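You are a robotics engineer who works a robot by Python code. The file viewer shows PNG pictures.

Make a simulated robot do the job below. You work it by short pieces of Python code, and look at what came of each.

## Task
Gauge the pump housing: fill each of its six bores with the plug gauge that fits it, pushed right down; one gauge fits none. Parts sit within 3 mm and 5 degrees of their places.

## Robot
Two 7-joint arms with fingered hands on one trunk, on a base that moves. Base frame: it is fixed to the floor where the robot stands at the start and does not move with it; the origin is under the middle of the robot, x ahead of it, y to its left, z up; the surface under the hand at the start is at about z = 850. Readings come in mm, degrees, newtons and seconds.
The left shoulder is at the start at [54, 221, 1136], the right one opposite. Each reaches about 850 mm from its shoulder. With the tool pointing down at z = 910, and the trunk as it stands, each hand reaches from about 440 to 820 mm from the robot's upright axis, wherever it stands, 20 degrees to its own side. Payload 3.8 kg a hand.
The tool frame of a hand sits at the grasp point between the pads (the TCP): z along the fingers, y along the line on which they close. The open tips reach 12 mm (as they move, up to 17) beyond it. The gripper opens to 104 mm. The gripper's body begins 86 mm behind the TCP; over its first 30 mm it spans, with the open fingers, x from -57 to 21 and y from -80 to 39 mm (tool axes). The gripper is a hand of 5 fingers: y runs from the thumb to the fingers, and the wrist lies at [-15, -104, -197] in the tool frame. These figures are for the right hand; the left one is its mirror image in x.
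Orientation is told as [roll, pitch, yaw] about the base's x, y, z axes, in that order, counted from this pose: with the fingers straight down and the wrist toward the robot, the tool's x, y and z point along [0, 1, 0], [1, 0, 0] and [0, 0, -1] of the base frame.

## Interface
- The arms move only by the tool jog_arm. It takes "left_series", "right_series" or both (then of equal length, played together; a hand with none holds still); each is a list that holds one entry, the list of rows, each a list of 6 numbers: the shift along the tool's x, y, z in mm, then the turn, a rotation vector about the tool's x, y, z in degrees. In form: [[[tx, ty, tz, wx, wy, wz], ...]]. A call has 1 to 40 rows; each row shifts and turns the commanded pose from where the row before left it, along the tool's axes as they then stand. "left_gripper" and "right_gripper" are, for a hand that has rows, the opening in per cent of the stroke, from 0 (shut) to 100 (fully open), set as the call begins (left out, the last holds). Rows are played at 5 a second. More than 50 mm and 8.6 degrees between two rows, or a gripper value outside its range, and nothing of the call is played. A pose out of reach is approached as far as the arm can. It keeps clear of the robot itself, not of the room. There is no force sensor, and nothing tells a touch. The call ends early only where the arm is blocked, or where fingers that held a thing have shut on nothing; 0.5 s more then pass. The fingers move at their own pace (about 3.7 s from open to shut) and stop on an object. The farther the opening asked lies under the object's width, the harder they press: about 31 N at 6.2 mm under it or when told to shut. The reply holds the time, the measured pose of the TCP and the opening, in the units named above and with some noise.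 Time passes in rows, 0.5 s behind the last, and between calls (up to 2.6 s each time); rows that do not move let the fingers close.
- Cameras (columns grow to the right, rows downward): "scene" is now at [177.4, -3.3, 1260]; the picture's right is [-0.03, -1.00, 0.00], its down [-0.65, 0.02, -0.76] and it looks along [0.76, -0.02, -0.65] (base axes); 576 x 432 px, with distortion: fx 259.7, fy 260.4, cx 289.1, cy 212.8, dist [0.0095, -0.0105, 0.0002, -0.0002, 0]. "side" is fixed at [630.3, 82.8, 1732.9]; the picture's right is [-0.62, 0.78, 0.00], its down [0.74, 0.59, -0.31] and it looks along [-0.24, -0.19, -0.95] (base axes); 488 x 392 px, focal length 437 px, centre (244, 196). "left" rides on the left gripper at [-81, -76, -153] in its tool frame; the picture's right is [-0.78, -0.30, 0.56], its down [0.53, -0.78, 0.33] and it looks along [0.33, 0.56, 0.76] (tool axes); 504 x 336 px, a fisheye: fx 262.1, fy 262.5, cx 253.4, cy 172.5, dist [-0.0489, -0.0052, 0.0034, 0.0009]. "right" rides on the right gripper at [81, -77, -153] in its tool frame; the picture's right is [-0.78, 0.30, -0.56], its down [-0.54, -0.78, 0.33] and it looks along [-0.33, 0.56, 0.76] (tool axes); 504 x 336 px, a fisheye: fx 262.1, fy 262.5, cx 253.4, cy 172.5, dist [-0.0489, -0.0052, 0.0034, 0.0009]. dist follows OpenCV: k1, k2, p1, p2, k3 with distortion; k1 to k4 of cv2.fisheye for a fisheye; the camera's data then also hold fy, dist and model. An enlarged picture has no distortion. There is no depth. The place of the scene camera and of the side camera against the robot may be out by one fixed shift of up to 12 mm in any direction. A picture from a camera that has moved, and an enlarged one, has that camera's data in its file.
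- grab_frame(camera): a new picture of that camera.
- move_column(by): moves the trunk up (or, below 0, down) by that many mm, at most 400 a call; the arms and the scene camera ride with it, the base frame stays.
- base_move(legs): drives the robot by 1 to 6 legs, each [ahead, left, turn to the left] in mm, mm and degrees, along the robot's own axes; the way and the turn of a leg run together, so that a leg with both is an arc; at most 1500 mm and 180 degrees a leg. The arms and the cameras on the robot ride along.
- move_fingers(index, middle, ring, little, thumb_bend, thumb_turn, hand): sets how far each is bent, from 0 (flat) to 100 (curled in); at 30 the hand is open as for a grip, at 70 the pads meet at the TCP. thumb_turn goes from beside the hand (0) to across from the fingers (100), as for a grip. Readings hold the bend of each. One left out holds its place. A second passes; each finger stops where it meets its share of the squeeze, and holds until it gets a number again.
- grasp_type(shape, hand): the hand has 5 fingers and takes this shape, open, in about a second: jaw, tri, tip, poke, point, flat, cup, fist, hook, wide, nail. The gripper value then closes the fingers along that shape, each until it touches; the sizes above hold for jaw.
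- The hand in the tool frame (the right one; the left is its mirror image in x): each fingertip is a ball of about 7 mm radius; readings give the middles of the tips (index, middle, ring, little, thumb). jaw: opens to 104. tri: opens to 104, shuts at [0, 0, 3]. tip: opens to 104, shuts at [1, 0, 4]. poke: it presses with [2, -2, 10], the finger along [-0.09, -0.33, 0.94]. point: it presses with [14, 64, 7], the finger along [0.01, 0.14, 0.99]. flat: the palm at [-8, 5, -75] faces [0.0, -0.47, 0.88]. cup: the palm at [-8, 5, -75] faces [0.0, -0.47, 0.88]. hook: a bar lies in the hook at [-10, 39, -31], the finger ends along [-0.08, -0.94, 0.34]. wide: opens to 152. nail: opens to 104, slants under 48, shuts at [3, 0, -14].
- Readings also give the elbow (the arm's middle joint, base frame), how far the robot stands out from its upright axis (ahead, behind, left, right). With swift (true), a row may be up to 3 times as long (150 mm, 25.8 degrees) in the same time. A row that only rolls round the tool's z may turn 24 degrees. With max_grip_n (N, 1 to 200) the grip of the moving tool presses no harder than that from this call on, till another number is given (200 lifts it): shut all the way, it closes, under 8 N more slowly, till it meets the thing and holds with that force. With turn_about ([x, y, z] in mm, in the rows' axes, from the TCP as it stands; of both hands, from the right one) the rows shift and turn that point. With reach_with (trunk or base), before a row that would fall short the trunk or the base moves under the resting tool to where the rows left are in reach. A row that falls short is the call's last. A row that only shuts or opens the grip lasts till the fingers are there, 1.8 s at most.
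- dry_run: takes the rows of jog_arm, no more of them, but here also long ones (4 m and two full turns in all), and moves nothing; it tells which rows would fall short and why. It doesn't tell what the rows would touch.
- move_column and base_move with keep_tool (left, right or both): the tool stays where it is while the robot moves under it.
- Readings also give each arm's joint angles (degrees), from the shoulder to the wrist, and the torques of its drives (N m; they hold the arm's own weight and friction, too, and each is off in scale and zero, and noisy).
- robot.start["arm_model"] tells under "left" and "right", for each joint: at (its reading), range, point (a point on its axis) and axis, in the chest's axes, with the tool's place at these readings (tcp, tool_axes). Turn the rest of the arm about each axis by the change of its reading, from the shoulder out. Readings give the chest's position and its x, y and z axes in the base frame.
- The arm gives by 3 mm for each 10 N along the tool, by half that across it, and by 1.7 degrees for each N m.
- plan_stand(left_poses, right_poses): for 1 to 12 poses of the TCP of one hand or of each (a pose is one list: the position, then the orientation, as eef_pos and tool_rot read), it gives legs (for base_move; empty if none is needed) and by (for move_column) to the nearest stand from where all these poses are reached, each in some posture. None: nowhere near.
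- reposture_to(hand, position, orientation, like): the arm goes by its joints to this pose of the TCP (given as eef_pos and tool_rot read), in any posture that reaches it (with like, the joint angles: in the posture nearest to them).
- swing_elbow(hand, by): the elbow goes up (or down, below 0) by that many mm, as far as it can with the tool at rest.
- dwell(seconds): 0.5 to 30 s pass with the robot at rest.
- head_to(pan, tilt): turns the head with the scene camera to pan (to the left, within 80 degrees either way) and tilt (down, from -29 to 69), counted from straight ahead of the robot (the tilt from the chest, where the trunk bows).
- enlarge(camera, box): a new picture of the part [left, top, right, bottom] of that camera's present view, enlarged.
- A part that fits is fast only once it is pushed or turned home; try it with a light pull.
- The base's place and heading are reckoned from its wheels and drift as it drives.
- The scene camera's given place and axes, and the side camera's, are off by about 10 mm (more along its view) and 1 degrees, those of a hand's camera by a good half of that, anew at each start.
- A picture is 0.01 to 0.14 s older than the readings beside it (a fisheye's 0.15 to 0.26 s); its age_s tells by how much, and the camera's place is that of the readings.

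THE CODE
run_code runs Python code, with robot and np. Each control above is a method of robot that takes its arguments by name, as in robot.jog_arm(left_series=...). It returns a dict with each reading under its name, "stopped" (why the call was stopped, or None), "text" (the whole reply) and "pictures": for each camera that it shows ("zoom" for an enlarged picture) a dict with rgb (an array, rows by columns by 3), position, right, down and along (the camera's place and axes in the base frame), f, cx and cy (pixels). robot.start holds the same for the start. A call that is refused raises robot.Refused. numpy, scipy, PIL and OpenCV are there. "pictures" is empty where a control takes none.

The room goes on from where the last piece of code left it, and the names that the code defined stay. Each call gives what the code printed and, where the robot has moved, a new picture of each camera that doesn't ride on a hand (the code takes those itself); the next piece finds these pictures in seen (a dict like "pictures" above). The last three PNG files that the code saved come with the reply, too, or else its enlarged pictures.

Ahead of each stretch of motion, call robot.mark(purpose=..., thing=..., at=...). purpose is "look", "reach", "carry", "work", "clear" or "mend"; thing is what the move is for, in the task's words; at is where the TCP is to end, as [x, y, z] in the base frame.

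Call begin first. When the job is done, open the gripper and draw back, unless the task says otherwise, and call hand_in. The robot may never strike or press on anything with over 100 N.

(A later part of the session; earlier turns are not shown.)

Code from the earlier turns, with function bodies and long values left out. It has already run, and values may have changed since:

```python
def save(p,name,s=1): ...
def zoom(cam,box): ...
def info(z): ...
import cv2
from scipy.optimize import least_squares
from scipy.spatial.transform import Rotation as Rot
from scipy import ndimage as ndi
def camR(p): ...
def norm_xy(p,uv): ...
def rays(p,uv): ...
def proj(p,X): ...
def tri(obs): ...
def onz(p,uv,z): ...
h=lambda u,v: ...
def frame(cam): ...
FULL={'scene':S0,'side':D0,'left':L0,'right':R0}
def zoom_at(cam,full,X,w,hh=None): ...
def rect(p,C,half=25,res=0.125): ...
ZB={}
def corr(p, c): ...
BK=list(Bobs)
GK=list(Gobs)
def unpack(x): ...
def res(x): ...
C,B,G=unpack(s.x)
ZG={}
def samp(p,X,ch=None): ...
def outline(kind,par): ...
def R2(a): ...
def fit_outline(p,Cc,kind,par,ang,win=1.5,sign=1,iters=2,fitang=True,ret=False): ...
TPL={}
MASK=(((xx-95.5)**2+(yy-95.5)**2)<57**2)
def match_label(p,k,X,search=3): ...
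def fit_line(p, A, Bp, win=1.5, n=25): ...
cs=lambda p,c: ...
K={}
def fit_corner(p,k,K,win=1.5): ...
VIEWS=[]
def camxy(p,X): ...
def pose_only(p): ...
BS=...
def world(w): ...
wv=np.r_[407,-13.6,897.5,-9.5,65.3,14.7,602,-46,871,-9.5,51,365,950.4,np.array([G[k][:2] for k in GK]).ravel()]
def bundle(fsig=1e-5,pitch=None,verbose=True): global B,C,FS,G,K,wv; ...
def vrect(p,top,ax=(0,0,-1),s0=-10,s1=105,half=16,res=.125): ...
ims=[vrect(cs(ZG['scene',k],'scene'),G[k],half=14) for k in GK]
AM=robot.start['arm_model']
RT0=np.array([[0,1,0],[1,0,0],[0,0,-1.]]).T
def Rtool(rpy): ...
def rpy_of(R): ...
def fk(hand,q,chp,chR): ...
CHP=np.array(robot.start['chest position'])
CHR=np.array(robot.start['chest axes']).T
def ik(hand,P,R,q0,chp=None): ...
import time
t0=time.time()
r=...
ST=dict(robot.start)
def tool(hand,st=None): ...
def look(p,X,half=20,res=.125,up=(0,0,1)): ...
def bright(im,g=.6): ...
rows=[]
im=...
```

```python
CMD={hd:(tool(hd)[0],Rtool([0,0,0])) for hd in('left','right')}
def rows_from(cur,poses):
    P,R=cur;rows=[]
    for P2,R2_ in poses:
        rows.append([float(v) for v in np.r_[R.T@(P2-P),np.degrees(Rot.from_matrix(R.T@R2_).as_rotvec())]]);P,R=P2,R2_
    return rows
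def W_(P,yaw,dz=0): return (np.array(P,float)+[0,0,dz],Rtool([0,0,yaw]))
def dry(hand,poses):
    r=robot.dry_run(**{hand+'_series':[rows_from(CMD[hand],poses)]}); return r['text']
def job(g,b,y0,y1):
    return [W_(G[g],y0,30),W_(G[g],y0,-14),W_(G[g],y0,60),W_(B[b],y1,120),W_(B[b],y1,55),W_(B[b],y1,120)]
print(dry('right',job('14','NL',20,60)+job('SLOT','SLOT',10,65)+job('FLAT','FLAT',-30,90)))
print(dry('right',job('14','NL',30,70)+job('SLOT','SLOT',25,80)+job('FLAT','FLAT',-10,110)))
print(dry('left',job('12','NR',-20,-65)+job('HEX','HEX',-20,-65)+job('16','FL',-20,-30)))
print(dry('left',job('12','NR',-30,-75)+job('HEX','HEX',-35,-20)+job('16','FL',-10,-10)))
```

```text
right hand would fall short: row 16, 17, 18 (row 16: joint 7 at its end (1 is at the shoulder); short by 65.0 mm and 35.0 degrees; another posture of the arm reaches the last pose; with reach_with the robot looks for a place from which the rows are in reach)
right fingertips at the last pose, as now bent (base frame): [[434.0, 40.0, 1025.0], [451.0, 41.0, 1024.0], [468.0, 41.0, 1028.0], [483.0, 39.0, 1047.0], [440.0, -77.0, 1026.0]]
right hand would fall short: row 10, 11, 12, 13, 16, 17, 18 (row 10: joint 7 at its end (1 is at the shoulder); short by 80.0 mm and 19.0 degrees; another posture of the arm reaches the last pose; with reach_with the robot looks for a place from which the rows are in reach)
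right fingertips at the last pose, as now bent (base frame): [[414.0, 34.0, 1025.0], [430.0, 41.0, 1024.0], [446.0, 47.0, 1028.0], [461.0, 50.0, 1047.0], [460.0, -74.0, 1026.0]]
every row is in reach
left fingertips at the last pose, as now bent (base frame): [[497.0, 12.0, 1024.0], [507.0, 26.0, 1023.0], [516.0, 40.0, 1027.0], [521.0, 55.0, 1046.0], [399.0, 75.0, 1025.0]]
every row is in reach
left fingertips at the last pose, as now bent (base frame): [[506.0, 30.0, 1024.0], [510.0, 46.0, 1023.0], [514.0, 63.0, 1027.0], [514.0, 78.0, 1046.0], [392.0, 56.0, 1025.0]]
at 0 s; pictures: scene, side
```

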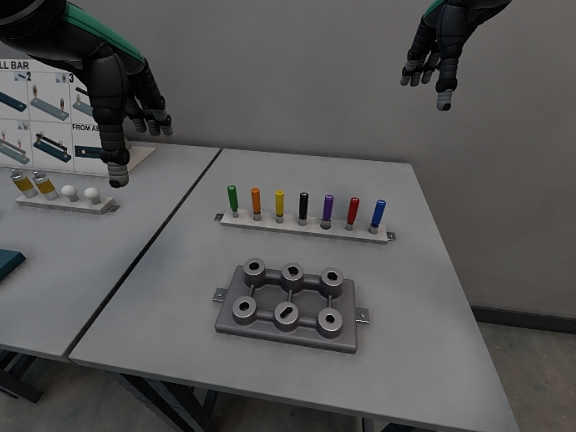

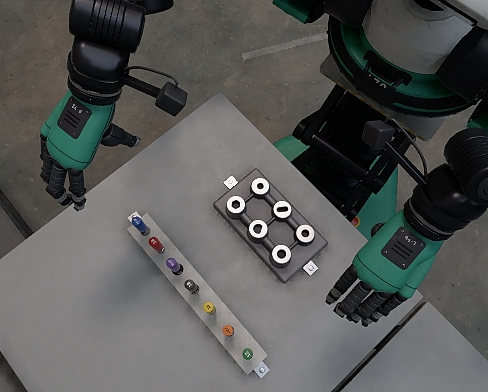

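```python
for y0 in(-75,-70,-65,-60,-55,-50,-45):
    print(y0,dry('right',job('14','NL',15,45)+job('SLOT','SLOT',-5,50)+job('FLAT','FLAT',y0,y0+120)).split('\n')[0][:200])
q=np.array(AM['right']['at'])
for nm,P,ys in[('g14',G['14']-[0,0,14],(0,15,30)),('NL',B['NL']+[0,0,60],(15,30,45,60)),('gS',G['SLOT']-[0,0,14],(-20,-10,0)),('bS',B['SLOT']+[0,0,60],(35,45,55)),('gF',G['FLAT']-[0,0,14],(-50,-60,-70,-80)),('bF',B['FLAT']+[0,0,60],(40,50,60,70))]:
    for y in ys:
        qq,e=ik('right',P,Rtool([0,0,y]),q);print(nm,y,np.round(qq),round(e,2),np.round(fk('right',qq,CHP,CHR)[2][3]))
q=np.array(AM['left']['at'])
for nm,P,ys in[('g12',G['12']-[0,0,14],(0,-15,-30)),('NR',B['NR']+[0,0,60],(-30,-45,-60,-75)),('gH',G['HEX']-[0,0,14],(-10,-25,-40,-55)),('bH',B['HEX']+[0,0,60],(-10,-25,-40,-55)),('g16',G['16']-[0,0,14],(-10,-25,-40)),('bFL',B['FL']+[0,0,60],(-10,-25,-40))]:
    for y in ys:
        qq,e=ik('left',P,Rtool([0,0,y]),q);print(nm,y,np.round(qq),round(e,2),np.round(fk('left',qq,CHP,CHR)[2][3]))
```

```text
-75 every row is in reach
-70 every row is in reach
-65 every row is in reach
-60 every row is in reach
-55 right hand would fall short: row 17, 18 (row 17: joint 7 at its end (1 is at the shoulder); short by 54.0 mm and 1.0 degrees; another posture of the arm reaches the last pose; with reach_with the robo
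-50 right hand would fall short: row 16, 17, 18 (row 16: joint 7 at its end (1 is at the shoulder); short by 11.0 mm and 8.0 degrees; another posture of the arm reaches the last pose; with reach_with the 
-45 right hand would fall short: row 16, 17, 18 (row 16: joint 7 at its end (1 is at the shoulder); short by 29.0 mm and 15.0 degrees; another posture of the arm reaches the last pose; with reach_with the
g14 0 [  90.   47.  -81.  103. -126.   73. -121.] 0.01 [ 272. -415. 1109.]
g14 15 [  90.   50.  -80.  102. -118.   64. -140.] 0.01 [ 261. -426. 1108.]
g14 30 [ 100.   52.  -93.   98. -102.   53. -159.] 0.0 [ 258. -431. 1139.]
NL 15 [ 115.   22. -100.  126. -118.   78.  -86.] 0.0 [ 324. -305. 1212.]
NL 30 [ 110.   29.  -97.  128. -119.   71. -104.] 0.0 [ 320. -334. 1185.]
NL 45 [ 105.   33.  -93.  127. -116.   64. -124.] 0.0 [ 313. -356. 1162.]
NL 60 [ 105.   36.  -93.  124. -106.   56. -145.] 0.01 [ 307. -367. 1161.]
gS -20 [  86.   31.  -75.   95. -137.   92. -102.] 0.01 [ 313. -348. 1085.]
gS -10 [  92.   36.  -83.   97. -130.   82. -107.] 0.01 [ 307. -367. 1111.]
gS 0 [ 101.   39.  -94.   98. -122.   70. -114.] 0.0 [ 300. -380. 1144.]
bS 35 [  91.   45.  -80.  137. -122.   77. -121.] 0.0 [ 279. -406. 1109.]
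bS 45 [  86.   47.  -76.  136. -118.   73. -135.] 0.0 [ 270. -414. 1095.]
bS 55 [  87.   49.  -77.  134. -111.   66. -148.] 0.01 [ 265. -421. 1101.]
gF -50 [  94.   40.  -86.   97. -129.  101.  -78.] 0.0 [ 295. -387. 1120.]
gF -60 [ 104.   36.  -98.   93. -119.  101.  -66.] 0.0 [ 305. -370. 1156.]
gF -70 [ 110.   32. -106.   88. -111.  101.  -57.] 0.02 [ 313. -351. 1178.]
gF -80 [ 114.   27. -113.   82. -102.  101.  -49.] 0.01 [ 320. -329. 1196.]
bF 40 [  91.   46.  -77.  125. -114.   70. -139.] 0.01 [ 277. -409. 1112.]
bF 50 [  96.   47.  -82.  123. -105.   63. -152.] 0.0 [ 272. -416. 1130.]
bF 60 [ 101.   48.  -87.  120.  -95.   57. -166.] 0.0 [ 270. -418. 1146.]
bF 70 [ 108.   47.  -95.  120.  -90.   52. -172.] 24.05 [ 272. -413. 1171.]
g12 0 [ 81.  33. -68.  89.  46. -78.  52.] 0.0 [ 304.  358. 1069.]
g12 -15 [ 76.  34. -61.  89.  51. -73.  32.] 0.0 [ 296.  364. 1053.]
g12 -30 [ 76.  35. -59.  85.  62. -69.  13.] 0.0 [ 294.  368. 1054.]
NR -30 [ 92.  24. -82. 129.  52. -87.  72.] 0.01 [ 330.  315. 1107.]
NR -45 [ 81.  27. -74. 128.  54. -83.  51.] 0.0 [ 317.  329. 1063.]
NR -60 [ 78.  29. -70. 126.  61. -77.  31.] 0.0 [ 308.  339. 1050.]
NR -75 [ 75.  29. -66. 122.  71. -74.  11.] 0.0 [ 304.  339. 1039.]
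gH -10 [ 76.  26. -61.  88.  43. -79.  42.] 0.0 [ 311.  328. 1044.]
gH -25 [ 74.  28. -57.  87.  51. -74.  24.] 0.0 [ 306.  335. 1039.]
gH -40 [ 78.  30. -62.  82.  66. -67.   6.] 0.0 [ 308.  345. 1057.]
gH -55 [ 83.  30. -67.  76.  82. -65. -15.] 0.0 [ 313.  344. 1076.]
bH -10 [100.  17. -86. 114.  55. -91.  86.] 0.01 [ 342.  278. 1143.]
bH -25 [ 92.  21. -80. 116.  53. -86.  68.] 0.01 [ 335.  299. 1110.]
bH -40 [ 87.  24. -74. 116.  57. -80.  49.] 0.01 [ 328.  313. 1087.]
bH -55 [ 83.  25. -70. 113.  64. -75.  29.] 0.0 [ 322.  321. 1071.]
g16 -10 [ 76.  19. -62.  86.  39. -82.  46.] 0.0 [ 322.  291. 1041.]
g16 -25 [ 77.  22. -62.  85.  49. -74.  30.] 0.0 [ 320.  307. 1047.]
g16 -40 [ 81.  25. -67.  81.  64. -66.  12.] 0.0 [ 321.  319. 1066.]
bFL -10 [ 87.  42. -74. 127.  53. -90.  70.] 0.01 [ 287.  396. 1097.]
bFL -25 [ 78.  44. -64. 127.  55. -84.  50.] 0.01 [ 272.  406. 1068.]
bFL -40 [ 72.  45. -57. 125.  62. -80.  31.] 0.0 [ 261.  409. 1049.]
at 0 s; pictures: scene, side
```

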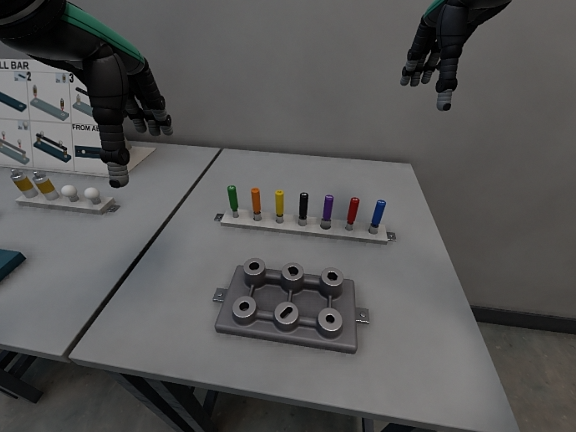

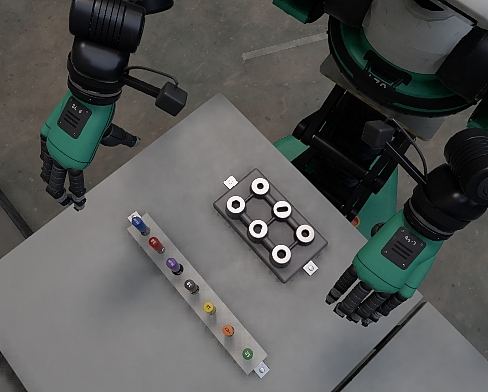

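```python
from scipy.spatial.transform import Slerp
LOG=[]
def upd(r):
    for k,v in r.items():
        if k not in('pictures','text'): ST[k]=v
    LOG.append({k:v for k,v in r.items() if k!='pictures'})
def show(hand):
    P,R=tool(hand); print(hand,'t',ST['clock'],'pos',P,'rot',ST[hand+'_tool_rot'],'| cmd',CMD[hand][0],rpy_of(CMD[hand][1]),'| d',P-CMD[hand][0],'w',ST[hand+'_gripper_width'],'stopped',ST['stopped'])
def path(cur,wps,v=36,w=7.5,acc=10,blend=25,vend=None,vstart=None):
    # smooth rows through way points with rounded corners
    Ps=np.array([cur[0]]+[p for p,_ in wps]);Rs=Rot.from_matrix(np.array([cur[1]]+[r for _,r in wps]))
    ang=np.degrees((Rs[:-1].inv()*Rs[1:]).magnitude());L=np.maximum(np.maximum(np.linalg.norm(np.diff(Ps,axis=0),axis=1),ang*v/w),1e-3);S=np.r_[0,np.cumsum(L)]
    sl=Slerp(S,Rs);lin=lambda s:np.stack([np.interp(s,S,Ps[:,i]) for i in range(3)],-1)
    s=np.linspace(0,S[-1],2001);m=(s[1:]+s[:-1])/2
    vel=np.minimum(v,np.sqrt(2*acc*np.minimum(m,S[-1]-m)))
    if vstart: vel=np.minimum(vel,np.sqrt(vstart[0]**2+2*acc*np.maximum(0,m-vstart[1])))
    if vend: vel=np.minimum(vel,np.sqrt(vend[0]**2+2*acc*np.maximum(0,S[-1]-m-vend[1])))
    T=np.r_[0,np.cumsum(np.diff(s)/vel)];n=max(1,int(np.ceil(T[-1]-1e-6)));ss=np.interp(np.linspace(0,T[-1],n+1)[1:],T,s);out=[]
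    for x in ss:
        b=max(0,min(blend,x,S[-1]-x));u=np.clip(np.linspace(x-b,x+b,21),0,S[-1]);out.append((lin(u).mean(0),sl(u).mean().as_matrix()))
    return out
def play(hand,poses,grip=None,**kw):
    a={hand+'_series':[rows_from(CMD[hand],poses)]}
    if grip is not None: a[hand+'_gripper']=grip
    r=robot.jog_arm(**a,**kw);CMD[hand]=poses[-1];upd(r);show(hand)
    if r['stopped']: print(r['text'])
    return r
def go(hand,wps,grip=None,kw={},**k): return play(hand,path(CMD[hand],wps,**k),grip,**kw)
def mark(p,t,at): robot.mark(purpose=p,thing=t,at=[round(float(v),1) for v in at])
SX={'right':1,'left':-1}
def grasp_pose(hand,k,yaw,dz,off=(-2,0.5)):
    R=Rtool([0,0,yaw]); return (G[k]+[0,0,dz]-R@np.array([off[0]*SX[hand],off[1],0]),R)
pre=grasp_pose('right','14',20,28)
mark('reach','plug gauge 14',grasp_pose('right','14',20,-12)[0])
r=robot.grasp_type(shape='tri',hand='right');upd(r);print(r['text'])
r=go('right',[pre],grip=40);print(r['text']);print(r['pictures'].keys())
save(frame('right'),'z1.png',2)
```

```text
clock: 0.9
left_eef_pos: [447.8, 153.1, 1124.7]
left_tool_rot: [0.0, -0.1, 0.0]
left_gripper_width: 103.9
left_shape: jaw
left_bend: [30.0, 30.0, 30.0, 30.0, 30.0, 97.0]
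left_fingertips: [[-6.0, 58.0, 3.3], [11.5, 59.3, 4.1], [27.9, 59.6, 0.0], [42.6, 57.3, -19.2], [-0.6, -58.4, 1.5]]
left_joint angles: [86.6, 44.3, -40.6, 123.4, 66.0, -115.2, 58.7]
left_joint torques: [9.35, 0.65, 6.47, 0.53, -0.46, 0.36, -0.13]
left_elbow: [276.5, 411.4, 1112.1]
right_eef_pos: [567.2, -205.5, 1155.9]
right_tool_rot: [0.0, 0.0, 0.0]
right_gripper_width: 102.3
right_shape: tri
right_bend: [31.0, 30.0, 92.0, 92.0, 30.0, 97.0]
right_fingertips: [[8.4, 58.5, 3.1], [-8.6, 59.3, 4.0], [-24.3, -7.0, -49.8], [-36.7, -8.6, -54.6], [0.9, -58.8, 2.8]]
right_joint angles: [96.3, 42.5, -48.8, 94.9, -117.6, 103.0, -141.2]
right_joint torques: [10.29, 0.92, 8.17, 1.04, -0.28, -0.56, -0.05]
right_elbow: [282.4, -399.1, 1145.9]
trunk travel left (down, up): [-215.0, 242.0]
robot x, y, heading: [1.6, 2.5, 0.2]
stands out: [643.0, 328.0, 488.0, 482.0]
chest position: [14.3, 0.6, 1142.8]
chest axes: [[0.9881, 0.0, -0.1535], [0.0, 1.0, 0.0], [0.1535, 0.0, 0.9881]]
head pan, tilt: [-1.7, 32.0]
right t 3.2 pos [ 585.8 -147.5  973.7] rot [0.1, 0.1, 20.0] | cmd [ 586.55 -146.95  972.89] [ 0.  0. 20.] | d [-0.75 -0.55  0.81] w 42.3 stopped None
clock: 3.2
left_eef_pos: [448.1, 153.1, 1124.3]
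left_tool_rot: [0.0, -0.1, 0.0]
left_gripper_width: 103.9
left_shape: jaw
left_bend: [30.0, 30.0, 30.0, 30.0, 30.0, 97.0]
left_fingertips: [[-6.0, 58.0, 3.3], [11.5, 59.3, 4.1], [27.9, 59.6, 0.0], [42.6, 57.3, -19.2], [-0.6, -58.4, 1.5]]
left_joint angles: [86.6, 44.3, -40.6, 123.4, 66.0, -115.1, 58.7]
left_joint torques: [9.29, 0.75, 6.47, 0.64, -0.45, 0.39, -0.15]
left_elbow: [276.5, 411.4, 1112.1]
right_eef_pos: [585.8, -147.5, 973.7]
right_tool_rot: [0.1, 0.1, 20.0]
right_gripper_width: 42.3
right_shape: tri
right_bend: [54.0, 54.0, 95.0, 96.0, 53.0, 100.0]
right_fingertips: [[8.0, 27.8, 3.6], [-9.6, 28.0, 3.8], [-25.0, -7.4, -55.5], [-36.5, -8.1, -61.7], [0.0, -29.9, 3.6]]
right_joint angles: [76.2, 45.0, -55.7, 100.8, -120.1, 77.1, -152.5]
right_joint torques: [10.57, 1.78, 9.44, 1.6, -0.22, -0.58, -0.12]
right_elbow: [266.4, -410.3, 1065.8]
right joints allow a turn about the tool's z of: [150.0, -10.0]
trunk travel left (down, up): [-215.0, 242.0]
robot x, y, heading: [1.6, 2.5, 0.2]
stands out: [652.0, 328.0, 488.0, 489.0]
chest position: [14.3, 0.6, 1142.8]
chest axes: [[0.9882, 0.0, -0.1535], [0.0, 1.0, 0.0], [0.1535, 0.0, 0.9882]]
head pan, tilt: [-1.7, 32.0]
dict_keys([])
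at 3 s; pictures: scene, side, z1.png
```

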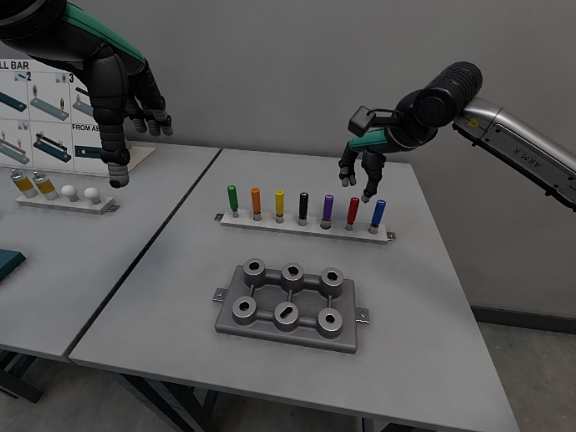

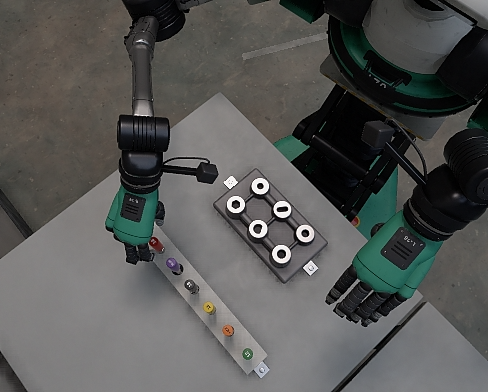

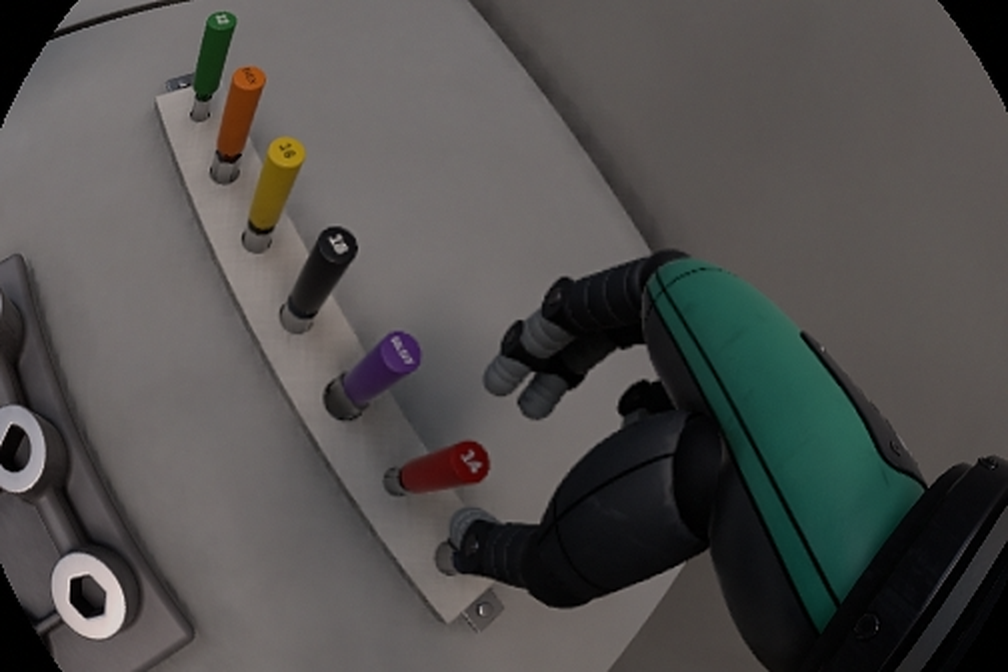

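```python
def inview(full,X,m=8):
    c=(X-full['position'])@camR(full)
    if c[2]<10: return False
    u,v=proj(full,X)[0];H,W=full['rgb'].shape[:2]; return m<u<W-m and m<v<H-m
def zbox(cam,full,pts,minw=None):
    uv=proj(full,pts);H,W=full['rgb'].shape[:2];lo=uv.min(0);hi=uv.max(0)
    minw=minw or (60 if cam=='scene' else 30);c=(lo+hi)/2;hw=np.maximum((hi-lo)/2,minw/2)
    lo=np.clip(np.floor(c-hw),0,[W-10,H-10]);hi=np.clip(np.ceil(c+hw),lo+10,[W,H])
    return zoom(cam,[int(lo[0]),int(lo[1]),int(hi[0]),int(hi[1])])
def ball(X,r): return np.array(X)+r*np.array([[1,0,0],[-1,0,0],[0,1,0],[0,-1,0],[.7,.7,0],[-.7,.7,0],[.7,-.7,0],[-.7,-.7,0]])
def observe(cam,bs=(),gs=(),ks=(),search=4,verbose=True):
    full=frame(cam);FULL[cam]=full;fc=cs(full,cam);ob=[]
    for k in gs:
        if not inview(fc,G[k]): continue
        p=cs(zbox(cam,fc,ball(G[k],18)),cam);f=match_label(p,k,G[k],search)
        if verbose: print('G',k,None if f[0] is None else f[0]-G[k],round(f[1],2))
        if f[1]>.8: ob.append((('G',k),camxy(p,f[0]),.06))
    for k in bs:
        if not inview(fc,B[k]): continue
        p=cs(zbox(cam,fc,ball(B[k],20)),cam);f=fit_outline(p,B[k],*BS[k],win=search*.7,iters=4,fitang=False)
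        if verbose and f: print('B',k,f[0]-B[k],np.round(f[2:],2))
        if f and f[3]<.3 and abs(f[2])<.7: ob.append((('B',k),camxy(p,f[0]),.15))
    for k in ks:
        if not inview(fc,K[k]): continue
        p=cs(zbox(cam,fc,ball(K[k],20)),cam);f=fit_corner(p,k,K,search*.6)
        if verbose and f[0] is not None: print('K',k,f[0]-K[k],round(f[1],2))
        if f[1]<.12: ob.append((('K',k),camxy(p,f[0]),.1))
    return dict(cam=cam,pose=pose_only(full),obs=ob)
v=observe('right',['FLAT','HEX'],GK[:6],['nl','nr']);VIEWS.append(v)
P,R=tool('right');print('cam in tool',R.T@(v['pose']['position']-P),(R.T@camR(v['pose'])).T.round(4))
bundle();bundle(pitch=66.03);print(G['14'])
```

```text
G 12 [-1.69 -1.58  0.  ] 0.99
G HEX [-1.23 -1.31  0.  ] 0.97
G 16 [-0.82 -1.06  0.  ] 0.98
G 18 [-0.43 -0.9   0.  ] 0.98
G SLOT [-0.   -0.78  0.  ] 0.98
G 14 [ 0.4  -0.73  0.  ] 0.98
B HEX [ 0.35 -2.    0.  ] [0.24 0.16]
K nl [-1.6  -1.66  0.  ] 0.02
K nr [ 0.94 -1.07  0.  ] 0.02
cam in tool [  81.16  -75.75 -151.43] [[-0.78  0.3  -0.56]
 [-0.54 -0.78  0.33]
 [-0.33  0.56  0.76]]
cost 27.561330503203635 housing [409.91 -13.24 890.86  -9.47  66.16  15.35] sd [1.6  1.73 2.7  0.23 0.21 0.23] rack [607.81 -46.31 863.41  -9.44  51.91 370.79 944.31]
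scene [ 0.46  3.75 -5.41  0.89 -0.19 -0.81] -0.0
side [13.   -5.69  2.08  0.   -0.22 -0.31] 0.0
left [-0.33 -2.03  0.86  0.18 -0.76  0.41] -0.0
right [ 2.27 -4.98  4.29 -0.37 -0.   -0.04] -0.0
scene [ 0.    0.01 -0.02  0.01 -0.   -0.01] 15 rms 0.05 max 0.07
side [ 0.03 -0.02  0.01  0.   -0.   -0.  ] 17 rms 0.08 max 0.18
left [-0.   -0.03  0.01  0.01 -0.03  0.02] 15 rms 0.09 max 0.16
right [ 0.1   0.06  0.12  0.05 -0.04 -0.17] 14 rms 0.08 max 0.18
right [-0.08 -0.12 -0.07 -0.07  0.04  0.16] 9 rms 0.04 max 0.09
cost 27.74617628412131 housing [409.89 -13.36 891.63  -9.47  66.03  15.32] sd [1.6  1.72 2.37 0.23 0.02 0.23] rack [607.43 -46.38 864.23  -9.44  51.82 370.11 944.98]
scene [ 0.58  3.42 -5.14  0.9  -0.19 -0.81] -0.0
side [13.04 -5.95  2.98  0.   -0.23 -0.31] 0.0
left [-0.15 -2.21  0.75  0.19 -0.76  0.41] -0.0
right [ 2.23 -4.95  4.02 -0.37  0.   -0.04] -0.0
scene [ 0.    0.01 -0.02  0.01 -0.   -0.01] 15 rms 0.05 max 0.07
side [ 0.03 -0.02  0.01  0.   -0.   -0.  ] 17 rms 0.08 max 0.18
left [-0.   -0.03  0.01  0.01 -0.03  0.02] 15 rms 0.09 max 0.16
right [ 0.01  0.12  0.23  0.05 -0.04 -0.17] 14 rms 0.08 max 0.18
right [ 0.02 -0.17 -0.18 -0.07  0.04  0.16] 9 rms 0.04 max 0.10
[ 590.23 -148.65  944.98]
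at 3 s; pictures: 218_zoom.png, 219_zoom.png, 220_zoom.png
```

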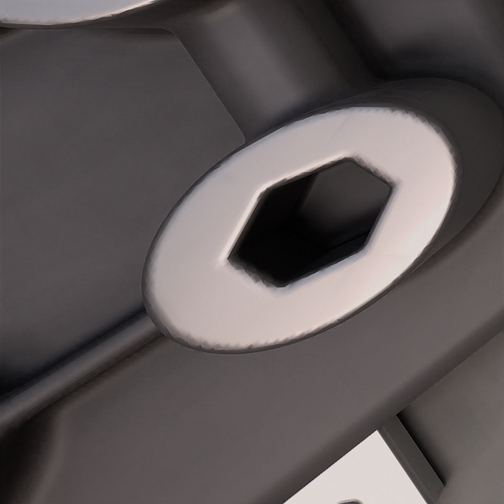

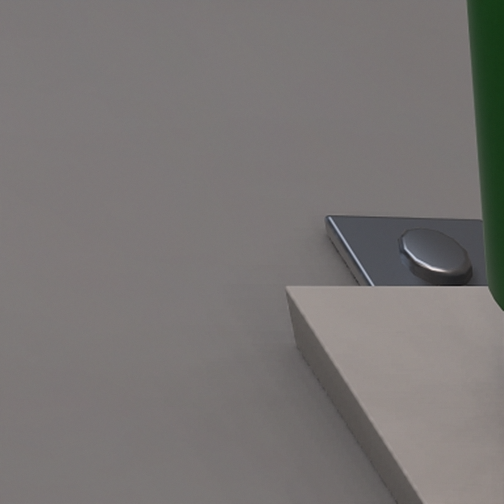

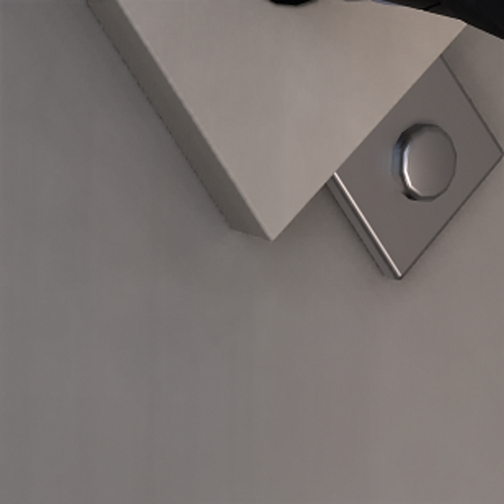

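```python
for cam in ['right','left','scene']:
    for i in range(3):
        f=frame(cam);print(cam,f['position'],np.round(f['right'],4).tolist(),np.round(f['along'],4).tolist())
print(robot.grab_frame(camera='right')['text'])
def vcorr(p,v): # picture p with the fitted pose of view v
    q=dict(p);q.update(pose_only(corr(v['pose'],C[v['cam']]+v.get('e',0))));return q
def resect(v,W=None):
    W=W or world(wv)
    def r(e):
        q=corr(v['pose'],C[v['cam']]+e);c=(np.array([W[o[0]] for o in v['obs']])-q['position'])@camR(q)
        m=np.c_[np.array([o[1] for o in v['obs']]),np.ones(len(c))]; m/=np.linalg.norm(m,axis=1)[:,None]
        return np.r_[(np.cross(m,c)/np.array([o[2] for o in v['obs']])[:,None]).ravel(),e[:3]/.6,e[3:]/.15]
    s=least_squares(r,np.zeros(6),loss='soft_l1',f_scale=2.5);v['e']=s.x;print('resect',v['cam'],len(v['obs']),s.x,'cost %.1f'%s.cost);return v
vs=resect(observe('scene',BK,GK,['nl','nr'],verbose=False));vl=resect(observe('left',BK,GK[:6],['nl','nr'],verbose=False))
P,R=tool('right');rows=[];LK={}
for vv in(vs,vl,v):
    row=[];cam=vv['cam']
    for i in(0,1,4):
        X=P+R@ST['right_fingertips'][i]
        q=look(vcorr(zbox(cam,vcorr(FULL[cam],vv),ball(X,25)),vv),X,15,.1);LK[cam,i]=q;im=bright(q['rgb']);cv2.circle(im,(150,150),70,(255,0,0));row.append(im)
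    rows.append(np.hstack(row))
save(np.vstack(rows),'z1.png')
```

```text
right [ 487.2  -97.3 1125.4] [0.5463, -0.627, 0.5553] [0.6349, -0.1224, -0.7628]
right [ 487.2  -97.3 1125.4] [0.5463, -0.627, 0.5553] [0.6349, -0.1224, -0.7628]
right [ 487.2  -97.3 1125.4] [0.5463, -0.627, 0.5553] [0.6349, -0.1224, -0.7628]
left [ 371.1   72.  1276. ] [-0.2965, -0.7758, -0.5569] [0.5546, 0.3349, -0.7618]
left [ 371.1   72.  1276. ] [-0.2965, -0.7758, -0.5569] [0.5546, 0.3349, -0.7618]
left [ 371.1   72.  1276. ] [-0.2965, -0.7758, -0.5569] [0.5546, 0.3349, -0.7618]
scene [ 177.3   -3.3 1260.1] [-0.0287, -0.9996, 0.0045] [0.7562, -0.0247, -0.6538]
scene [ 177.3   -3.3 1260.1] [-0.0287, -0.9996, 0.0045] [0.7562, -0.0247, -0.6538]
scene [ 177.3   -3.3 1260.1] [-0.0287, -0.9996, 0.0045] [0.7562, -0.0247, -0.6538]
taken
resect scene 14 [ 0.06 -0.09  0.05 -0.    0.   -0.  ] cost 5.3
resect left 13 [-0.07 -0.18  0.08 -0.01 -0.01  0.02] cost 3.0
at 3 s; pictures: z1.png
```

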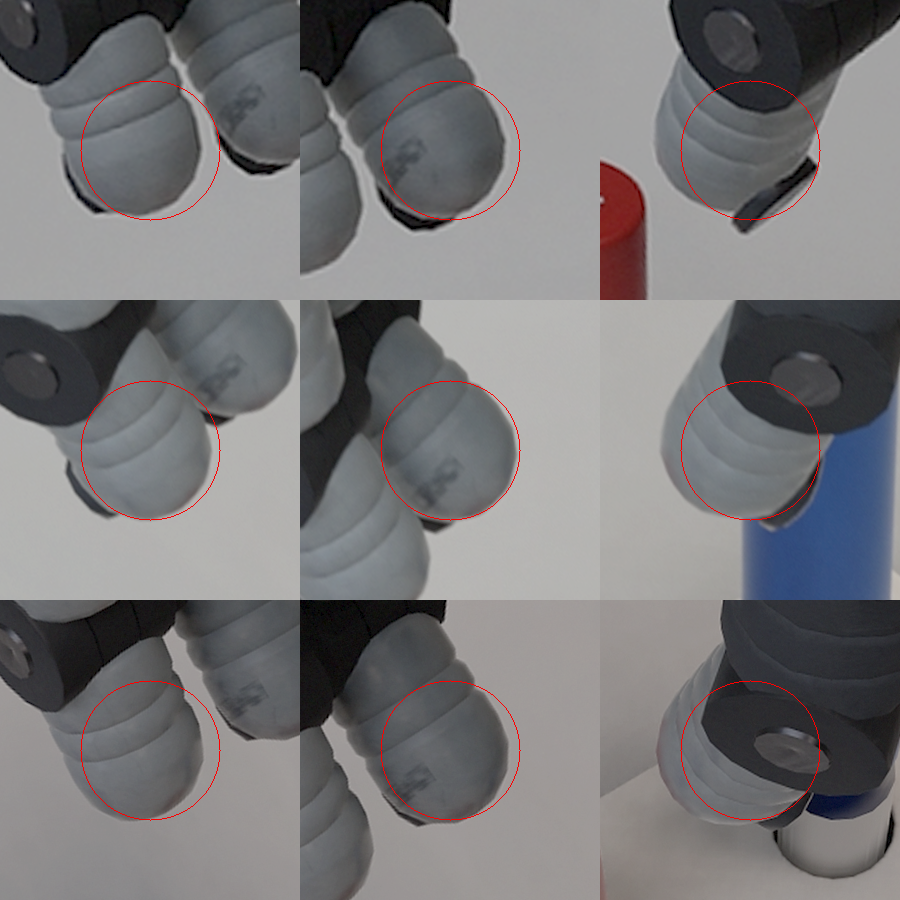

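```python
T={0:[(136,149),(146,152),(138,156)],1:[(140,154),(152,156),(144,158)],4:[(126,143),(132,147),(128,154)]}
for i,o in T.items():
    X,e=tri([(LK[c,i],uv) for c,uv in zip(['scene','left','right'],o)]);print(i,X,e,'tool',R.T@(X-P),'read',ST['right_fingertips'][i],'cmd frame',CMD['right'][1].T@(X-CMD['right'][0]))
print('gauge in tool',R.T@(G['14']-P))
vd=resect(observe('side',BK,GK[:6],['nl','fl'],verbose=False));row=[]
for i in(0,1,4):
    X=P+R@ST['right_fingertips'][i]
    q=look(vcorr(zbox('side',vcorr(FULL['side'],vd),ball(X,25)),vd),X,15,.1,up=R[:,1]);LK['side',i]=q;im=bright(q['rgb']);cv2.circle(im,(150,150),70,(255,0,0));row.append(im)
save(np.hstack(row),'z1.png')
```

```text
0 [ 607.84 -128.83  971.41] [0.2, 0.3, 0.1] tool [10.   27.1   2.26] read [8.0, 27.8, 3.6] cmd frame [ 9.74 26.21  1.48]
1 [ 613.76 -145.63  970.74] [0.3, 0.2, 0.1] tool [-7.81 26.92  2.9 ] read [-9.6, 28.0, 3.8] cmd frame [-8.06 26.02  2.15]
4 [ 558.28 -155.5   971.43] [0.2, 0.4, 0.2] tool [  1.89 -28.59   2.33] read [0.0, -29.9, 3.6] cmd frame [  1.63 -29.49   1.47]
gauge in tool [-2.64  3.82 28.71]
resect side 14 [ 0.02  0.08 -0.06  0.01  0.   -0.  ] cost 2.8
at 3 s; pictures: z1.png
```

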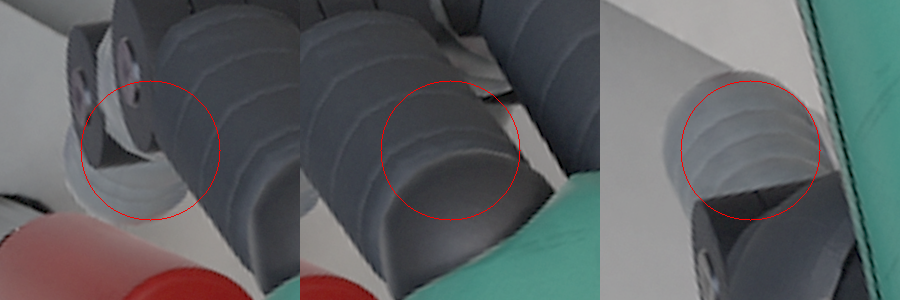

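```python
OFF={'right':np.array([.9,.2,0]),'left':np.array([0,.5,0])}
def grasp_pose(hand,k,yaw,dz):
    R=Rtool([0,0,yaw]); return (G[k]+[0,0,dz]-R@OFF[hand],R)
gp=grasp_pose('right','14',20,-17)
mark('reach','plug gauge 14',gp[0])
r=go('right',[grasp_pose('right','14',20,8),gp],grip=32,v=16,acc=6,blend=8)
r=play('right',[gp],grip=0);print(ST['right_fingertips'],ST['right_bend'])
def gview(cam,top,ax=np.array([0,0,-1.]),v=None,L=95):
    full=frame(cam);FULL[cam]=full
    v=v or dict(cam=cam,pose=pose_only(full));fc=vcorr(full,v)
    return vcorr(zbox(cam,fc,np.r_[ball(top-5*ax,18),ball(top+L*ax,18)]),v)
for i,cam in enumerate(['scene','right','left']): save(bright(gview(cam,G['14'])['rgb'],.8),'z%d.png'%(i+1),1.6)
```

```text
right t 4.8 pos [ 589.7 -148.3  929.1] rot [0.0, 0.1, 20.0] | cmd [ 590.35 -149.56  927.98] [ 0.  0. 20.] | d [-0.65  1.26  1.12] w 30.5 stopped None
right t 6.5 pos [ 589.9 -148.5  928.9] rot [0.0, 0.1, 20.0] | cmd [ 590.35 -149.56  927.98] [ 0.  0. 20.] | d [-0.45  1.06  0.92] w 6.4 stopped None
[[11.3, 7.4, 4.1], [-8.1, 13.2, 3.7], [-25.0, -6.8, -59.8], [-36.3, -7.8, -65.2], [0.5, -11.8, 1.8]] [69.0, 65.0, 98.0, 99.0, 66.0, 100.0]
at 6 s; pictures: scene, side, z1.png, z2.png, z3.png
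```

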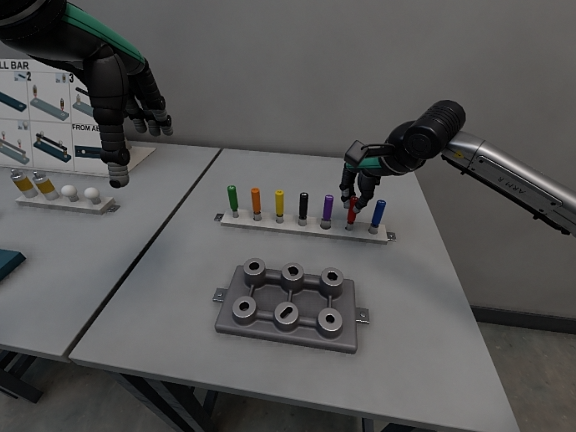

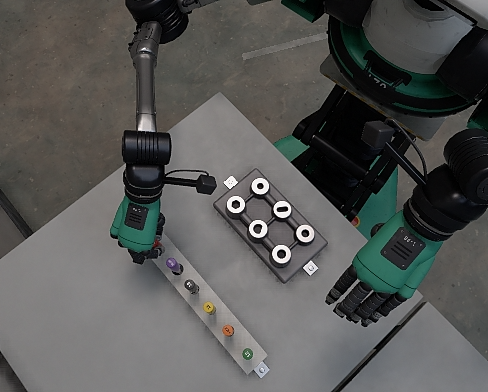

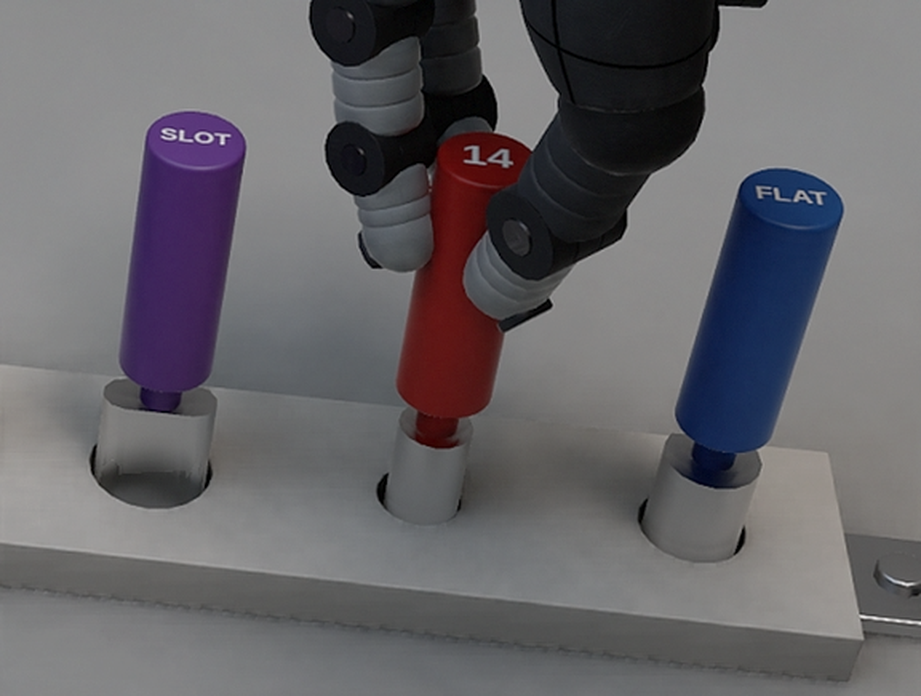

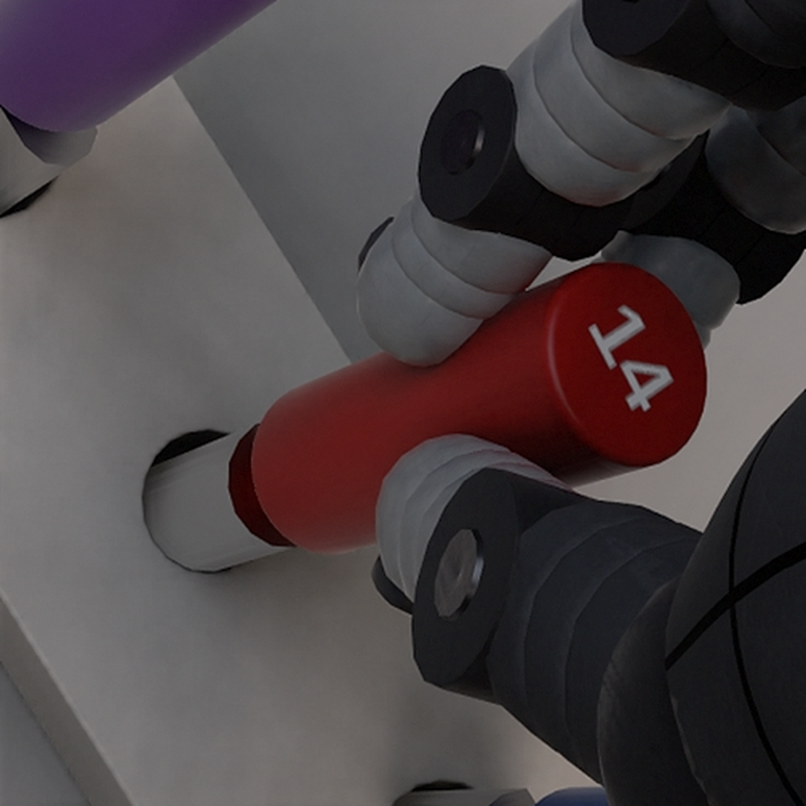

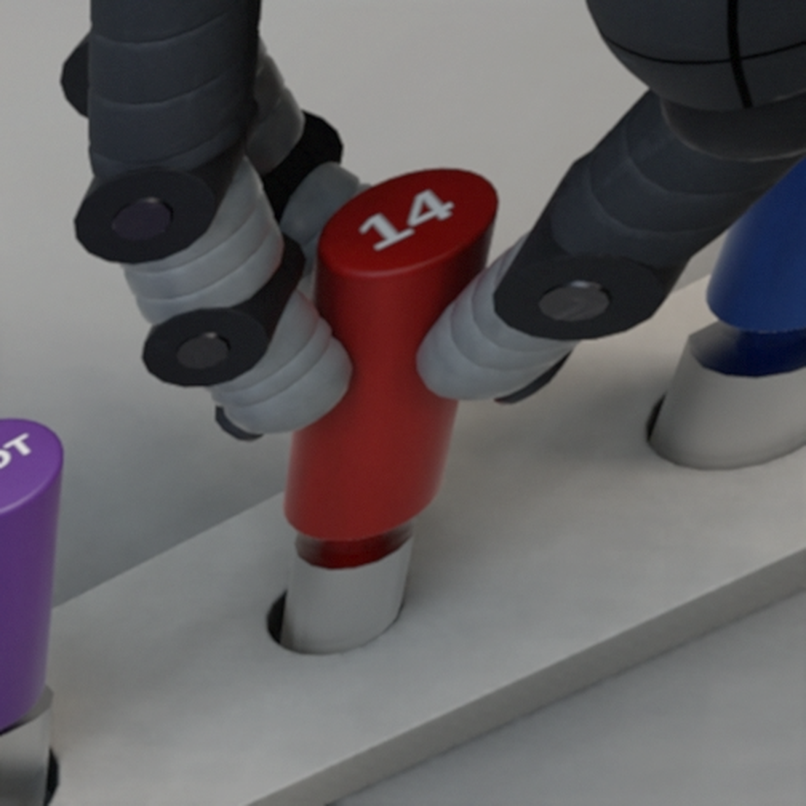

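```python
PR={'12':5.9,'14':6.9,'16':7.9,'18':8.9}
def gframe(ax,spin):
    up=-np.array(ax);c=np.cross([0,0,1.],up);n=np.linalg.norm(c)
    Rt=Rot.from_rotvec(c/n*np.arcsin(n)).as_matrix() if n>1e-9 else np.eye(3)
    return Rt@Rot.from_euler('z',spin,degrees=True).as_matrix()
def prect(p,X,Rg,half,res=.125):
    n=int(2*half/res); a=(np.arange(n)-(n-1)/2)*res
    uv=proj(p,(X-a[:,None,None]*Rg[:,0]-a[None,:,None]*Rg[:,1]).reshape(-1,3)).reshape(n,n,2).astype(np.float32)
    return cv2.remap(p['rgb'],uv[...,0],uv[...,1],cv2.INTER_CUBIC)
def label2(p,k,X,ax,spins,search=5):
    t=cv2.GaussianBlur(TPL[k].astype(np.float32).mean(-1),(0,0),1.2)[36:-36,36:-36];mk=MASK[36:-36,36:-36].astype(np.float32);out=[]
    for sp in spins:
        Rg=gframe(ax,sp);im=cv2.GaussianBlur(prect(p,X,Rg,7.5+search).astype(np.float32).mean(-1),(0,0),1.2)
        m=cv2.matchTemplate(im,t,cv2.TM_CCOEFF_NORMED,mask=mk); m[~np.isfinite(m)]=0
        i,j=np.unravel_index(m[1:-1,1:-1].argmax(),(m.shape[0]-2,)*2);i+=1;j+=1
        di=(m[i-1,j]-m[i+1,j])/(2*(m[i-1,j]-2*m[i,j]+m[i+1,j])-1e-9);dj=(m[i,j-1]-m[i,j+1])/(2*(m[i,j-1]-2*m[i,j]+m[i,j+1])-1e-9);c=(m.shape[0]-1)/2
        out.append((float(m[i,j]),sp,X-(i+di-c)*.125*Rg[:,0]-(j+dj-c)*.125*Rg[:,1]))
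    b=int(np.argmax([o[0] for o in out]));sc,sp,Y=out[b]
    if 0<b<len(out)-1: a_,c_=out[b-1][0],out[b+1][0];sp=sp+(spins[1]-spins[0])*(a_-c_)/(2*(a_-2*sc+c_))
    return sc,sp,Y
def chroma(I): c=I/(I.sum(-1,keepdims=True)+20);return c-c.mean(-1,keepdims=True)
GC={k:(lambda c:c/np.linalg.norm(c))(chroma(TPL[k][140:150,90:100].astype(float)).mean((0,1))) for k in GK}
def sil(p,k,top,ax,ss,Rr,win,col=True):
    v=top-p['position'];n=np.cross(ax,v);D=np.linalg.norm(n);n/=D;out=[]
    if D<Rr*2: return out
    t=np.arange(-win,win+.01,.05)+Rr*D/np.sqrt(D*D-Rr*Rr)
    for sg in(1,-1):
        X=top+ss[:,None,None]*ax+sg*t[None,:,None]*n;I,ok=samp(p,X)
        gl=np.linalg.norm(ndi.gaussian_filter1d(I,3,axis=1,order=1,mode='nearest'),axis=-1)
        if col: gc=-ndi.gaussian_filter1d(chroma(I)@GC[k],5,axis=1,order=1,mode='nearest')
        for i in range(len(ss)):
            if not ok[i].all(): continue
            if col:
                j=gc[i].argmax()
                if gc[i,j]<.002: continue
                a=max(0,j-8);j=a+gl[i,a:j+9].argmax()
            else: j=gl[i].argmax()
            if gl[i,j]>.35 and 2<j<len(t)-3: out.append(X[i,j])
    return out
def fit_gauge(k,pics,top,ax=(0,0,-1.),spin=0,srange=25,plug=(68,88),prior=None,verbose=True,wins=(5,2,1,.7)):
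    top=np.array(top,float);ax=np.array(ax,float);top0=top.copy()
    for it,win in enumerate(wins):
        E=[];Lb=[]
        for c,p in pics.items():
            if it in(0,2,3):
                sc,sp,Y=label2(p,k,top,ax,spin+(np.arange(-srange,srange+1,3.) if it==0 else np.arange(-3,3.1,1.)),5 if it==0 else 2);p['_l']=(sc,sp,Y)
            if p['_l'][0]>.85: Lb.append((c,p['position'],)+p['_l'])
        if Lb: spin=np.average([l[3] for l in Lb],weights=[1/(1.005-l[2]) for l in Lb])
        for c,p in pics.items():
            for X in sil(p,k,top,ax,np.arange(4,52,1.),8.95,win): E.append((p['position'],X,8.95,0,c))
            if k in PR and plug and it>1:
                for X in sil(p,k,top,ax,np.arange(plug[0],plug[1],1.),PR[k],win,False): E.append((p['position'],X,PR[k],1,c))
        O=np.array([e[0] for e in E]);Dn=np.array([e[1]-e[0] for e in E]);Dn/=np.linalg.norm(Dn,axis=1)[:,None];Rr=np.array([e[2] for e in E]);ty=np.array([e[3] for e in E])
        def r(x):
            a=np.array([x[3]/80,x[4]/80,-1]);a/=np.linalg.norm(a);n=np.cross(Dn,a);n/=np.linalg.norm(n,axis=1)[:,None]
            o=[(np.abs(((x[:3]-O)*n).sum(1))-Rr-x[5+ty])/.1,x[5:]/.1,(x[:3]-top0)/(prior if prior is not None else 20)]
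            for l in Lb:
                d=l[4]-l[1];d/=np.linalg.norm(d);o+=[np.cross(d,x[:3]-l[1])/.15]*15
            return np.concatenate(o)
        x=np.r_[top,-ax[:2]/ax[2]*80,0,0]
        if it==0: x=least_squares(r,x,loss='soft_l1').x
        s=least_squares(r,x,loss='cauchy');x=s.x;top=x[:3];ax=np.array([x[3]/80,x[4]/80,-1]);ax/=np.linalg.norm(ax)
    if verbose:
        f=s.fun[:len(E)];cc=np.array([e[4] for e in E])
        print(k,'top',top,'tilt(deg toward x,y at the tip)',np.degrees(ax[:2]),'spin %.2f'%spin,'dr',x[5:],{c:(int((np.abs(f[cc==c])<2).sum()),int((cc==c).sum())) for c in pics},
          [(l[0],round(l[2],2),round(float(l[3]),1),round(float(np.linalg.norm(np.cross((l[4]-l[1])/np.linalg.norm(l[4]-l[1]),top-l[1]))),2)) for l in Lb])
    return top,ax,spin
LG=92.5
def overlay(p,k,top,ax,spin,s=1.6):
    im=cv2.resize(bright(p['rgb'],.75),None,fx=s,fy=s,interpolation=cv2.INTER_CUBIC);Rg=gframe(ax,spin+wv[9])
    sh={'HEX':('hex',7.5),'FLAT':('flat',(9,5.4)),'SLOT':('slot',(4.5,6.5))}.get(k) or('round',PR[k])
    for d,o in((0.5,('round',9)),(54,('round',9)),(62.5,sh),(LG,sh)):
        P_,_=outline(*o);uv=(proj(p,top+d*ax+P_@Rg[:,:2].T)+.5)*s-.5
        for u,v in uv: cv2.circle(im,(int(round(u)),int(round(v))),0,(0,255,255))
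    return im
def views(spec):
    return {c:resect(observe(c,*f,verbose=False)) for c,f in spec.items()}
VV=views({'scene':(BK,GK[:5],['nl','nr']),'left':(BK,GK[:5],['nl','nr']),'right':(['HEX'],GK[:5],['nl','nr'])})
pics={c:gview(c,G['14'],v=VV[c]) for c in VV}
g=fit_gauge('14',pics,G['14'],plug=(66,78))
P,R=tool('right');print('top in tool',R.T@(g[0]-P),'axis',np.degrees(R.T@g[1]))
for i,c in enumerate(pics): save(overlay(pics[c],'14',*g),'z%d.png'%(i+1))
```

```text
resect scene 12 [ 0.04 -0.22 -0.2  -0.01  0.    0.  ] cost 2.4
resect left 12 [-0.09 -0.03  0.04 -0.01 -0.01  0.02] cost 3.0
resect right 6 [-0.85 -1.05  0.69  0.03  0.02 -0.19] cost 4.0
14 top [ 593.11 -149.17  945.08] tilt(deg toward x,y at the tip) [-2.89 -0.23] spin -4.85 dr [-0.1  -0.02] {'scene': (64, 76), 'left': (55, 77), 'right': (55, 75)} [('scene', 0.97, -3.0, 0.37), ('left', 0.97, -5.7, 0.1), ('right', 0.98, -5.7, 0.15)]
top in tool [ -1.73   2.76 -16.18] axis [ 0.78 -2.69 57.23]
at 6 s; pictures: z1.png, z2.png, z3.png
```

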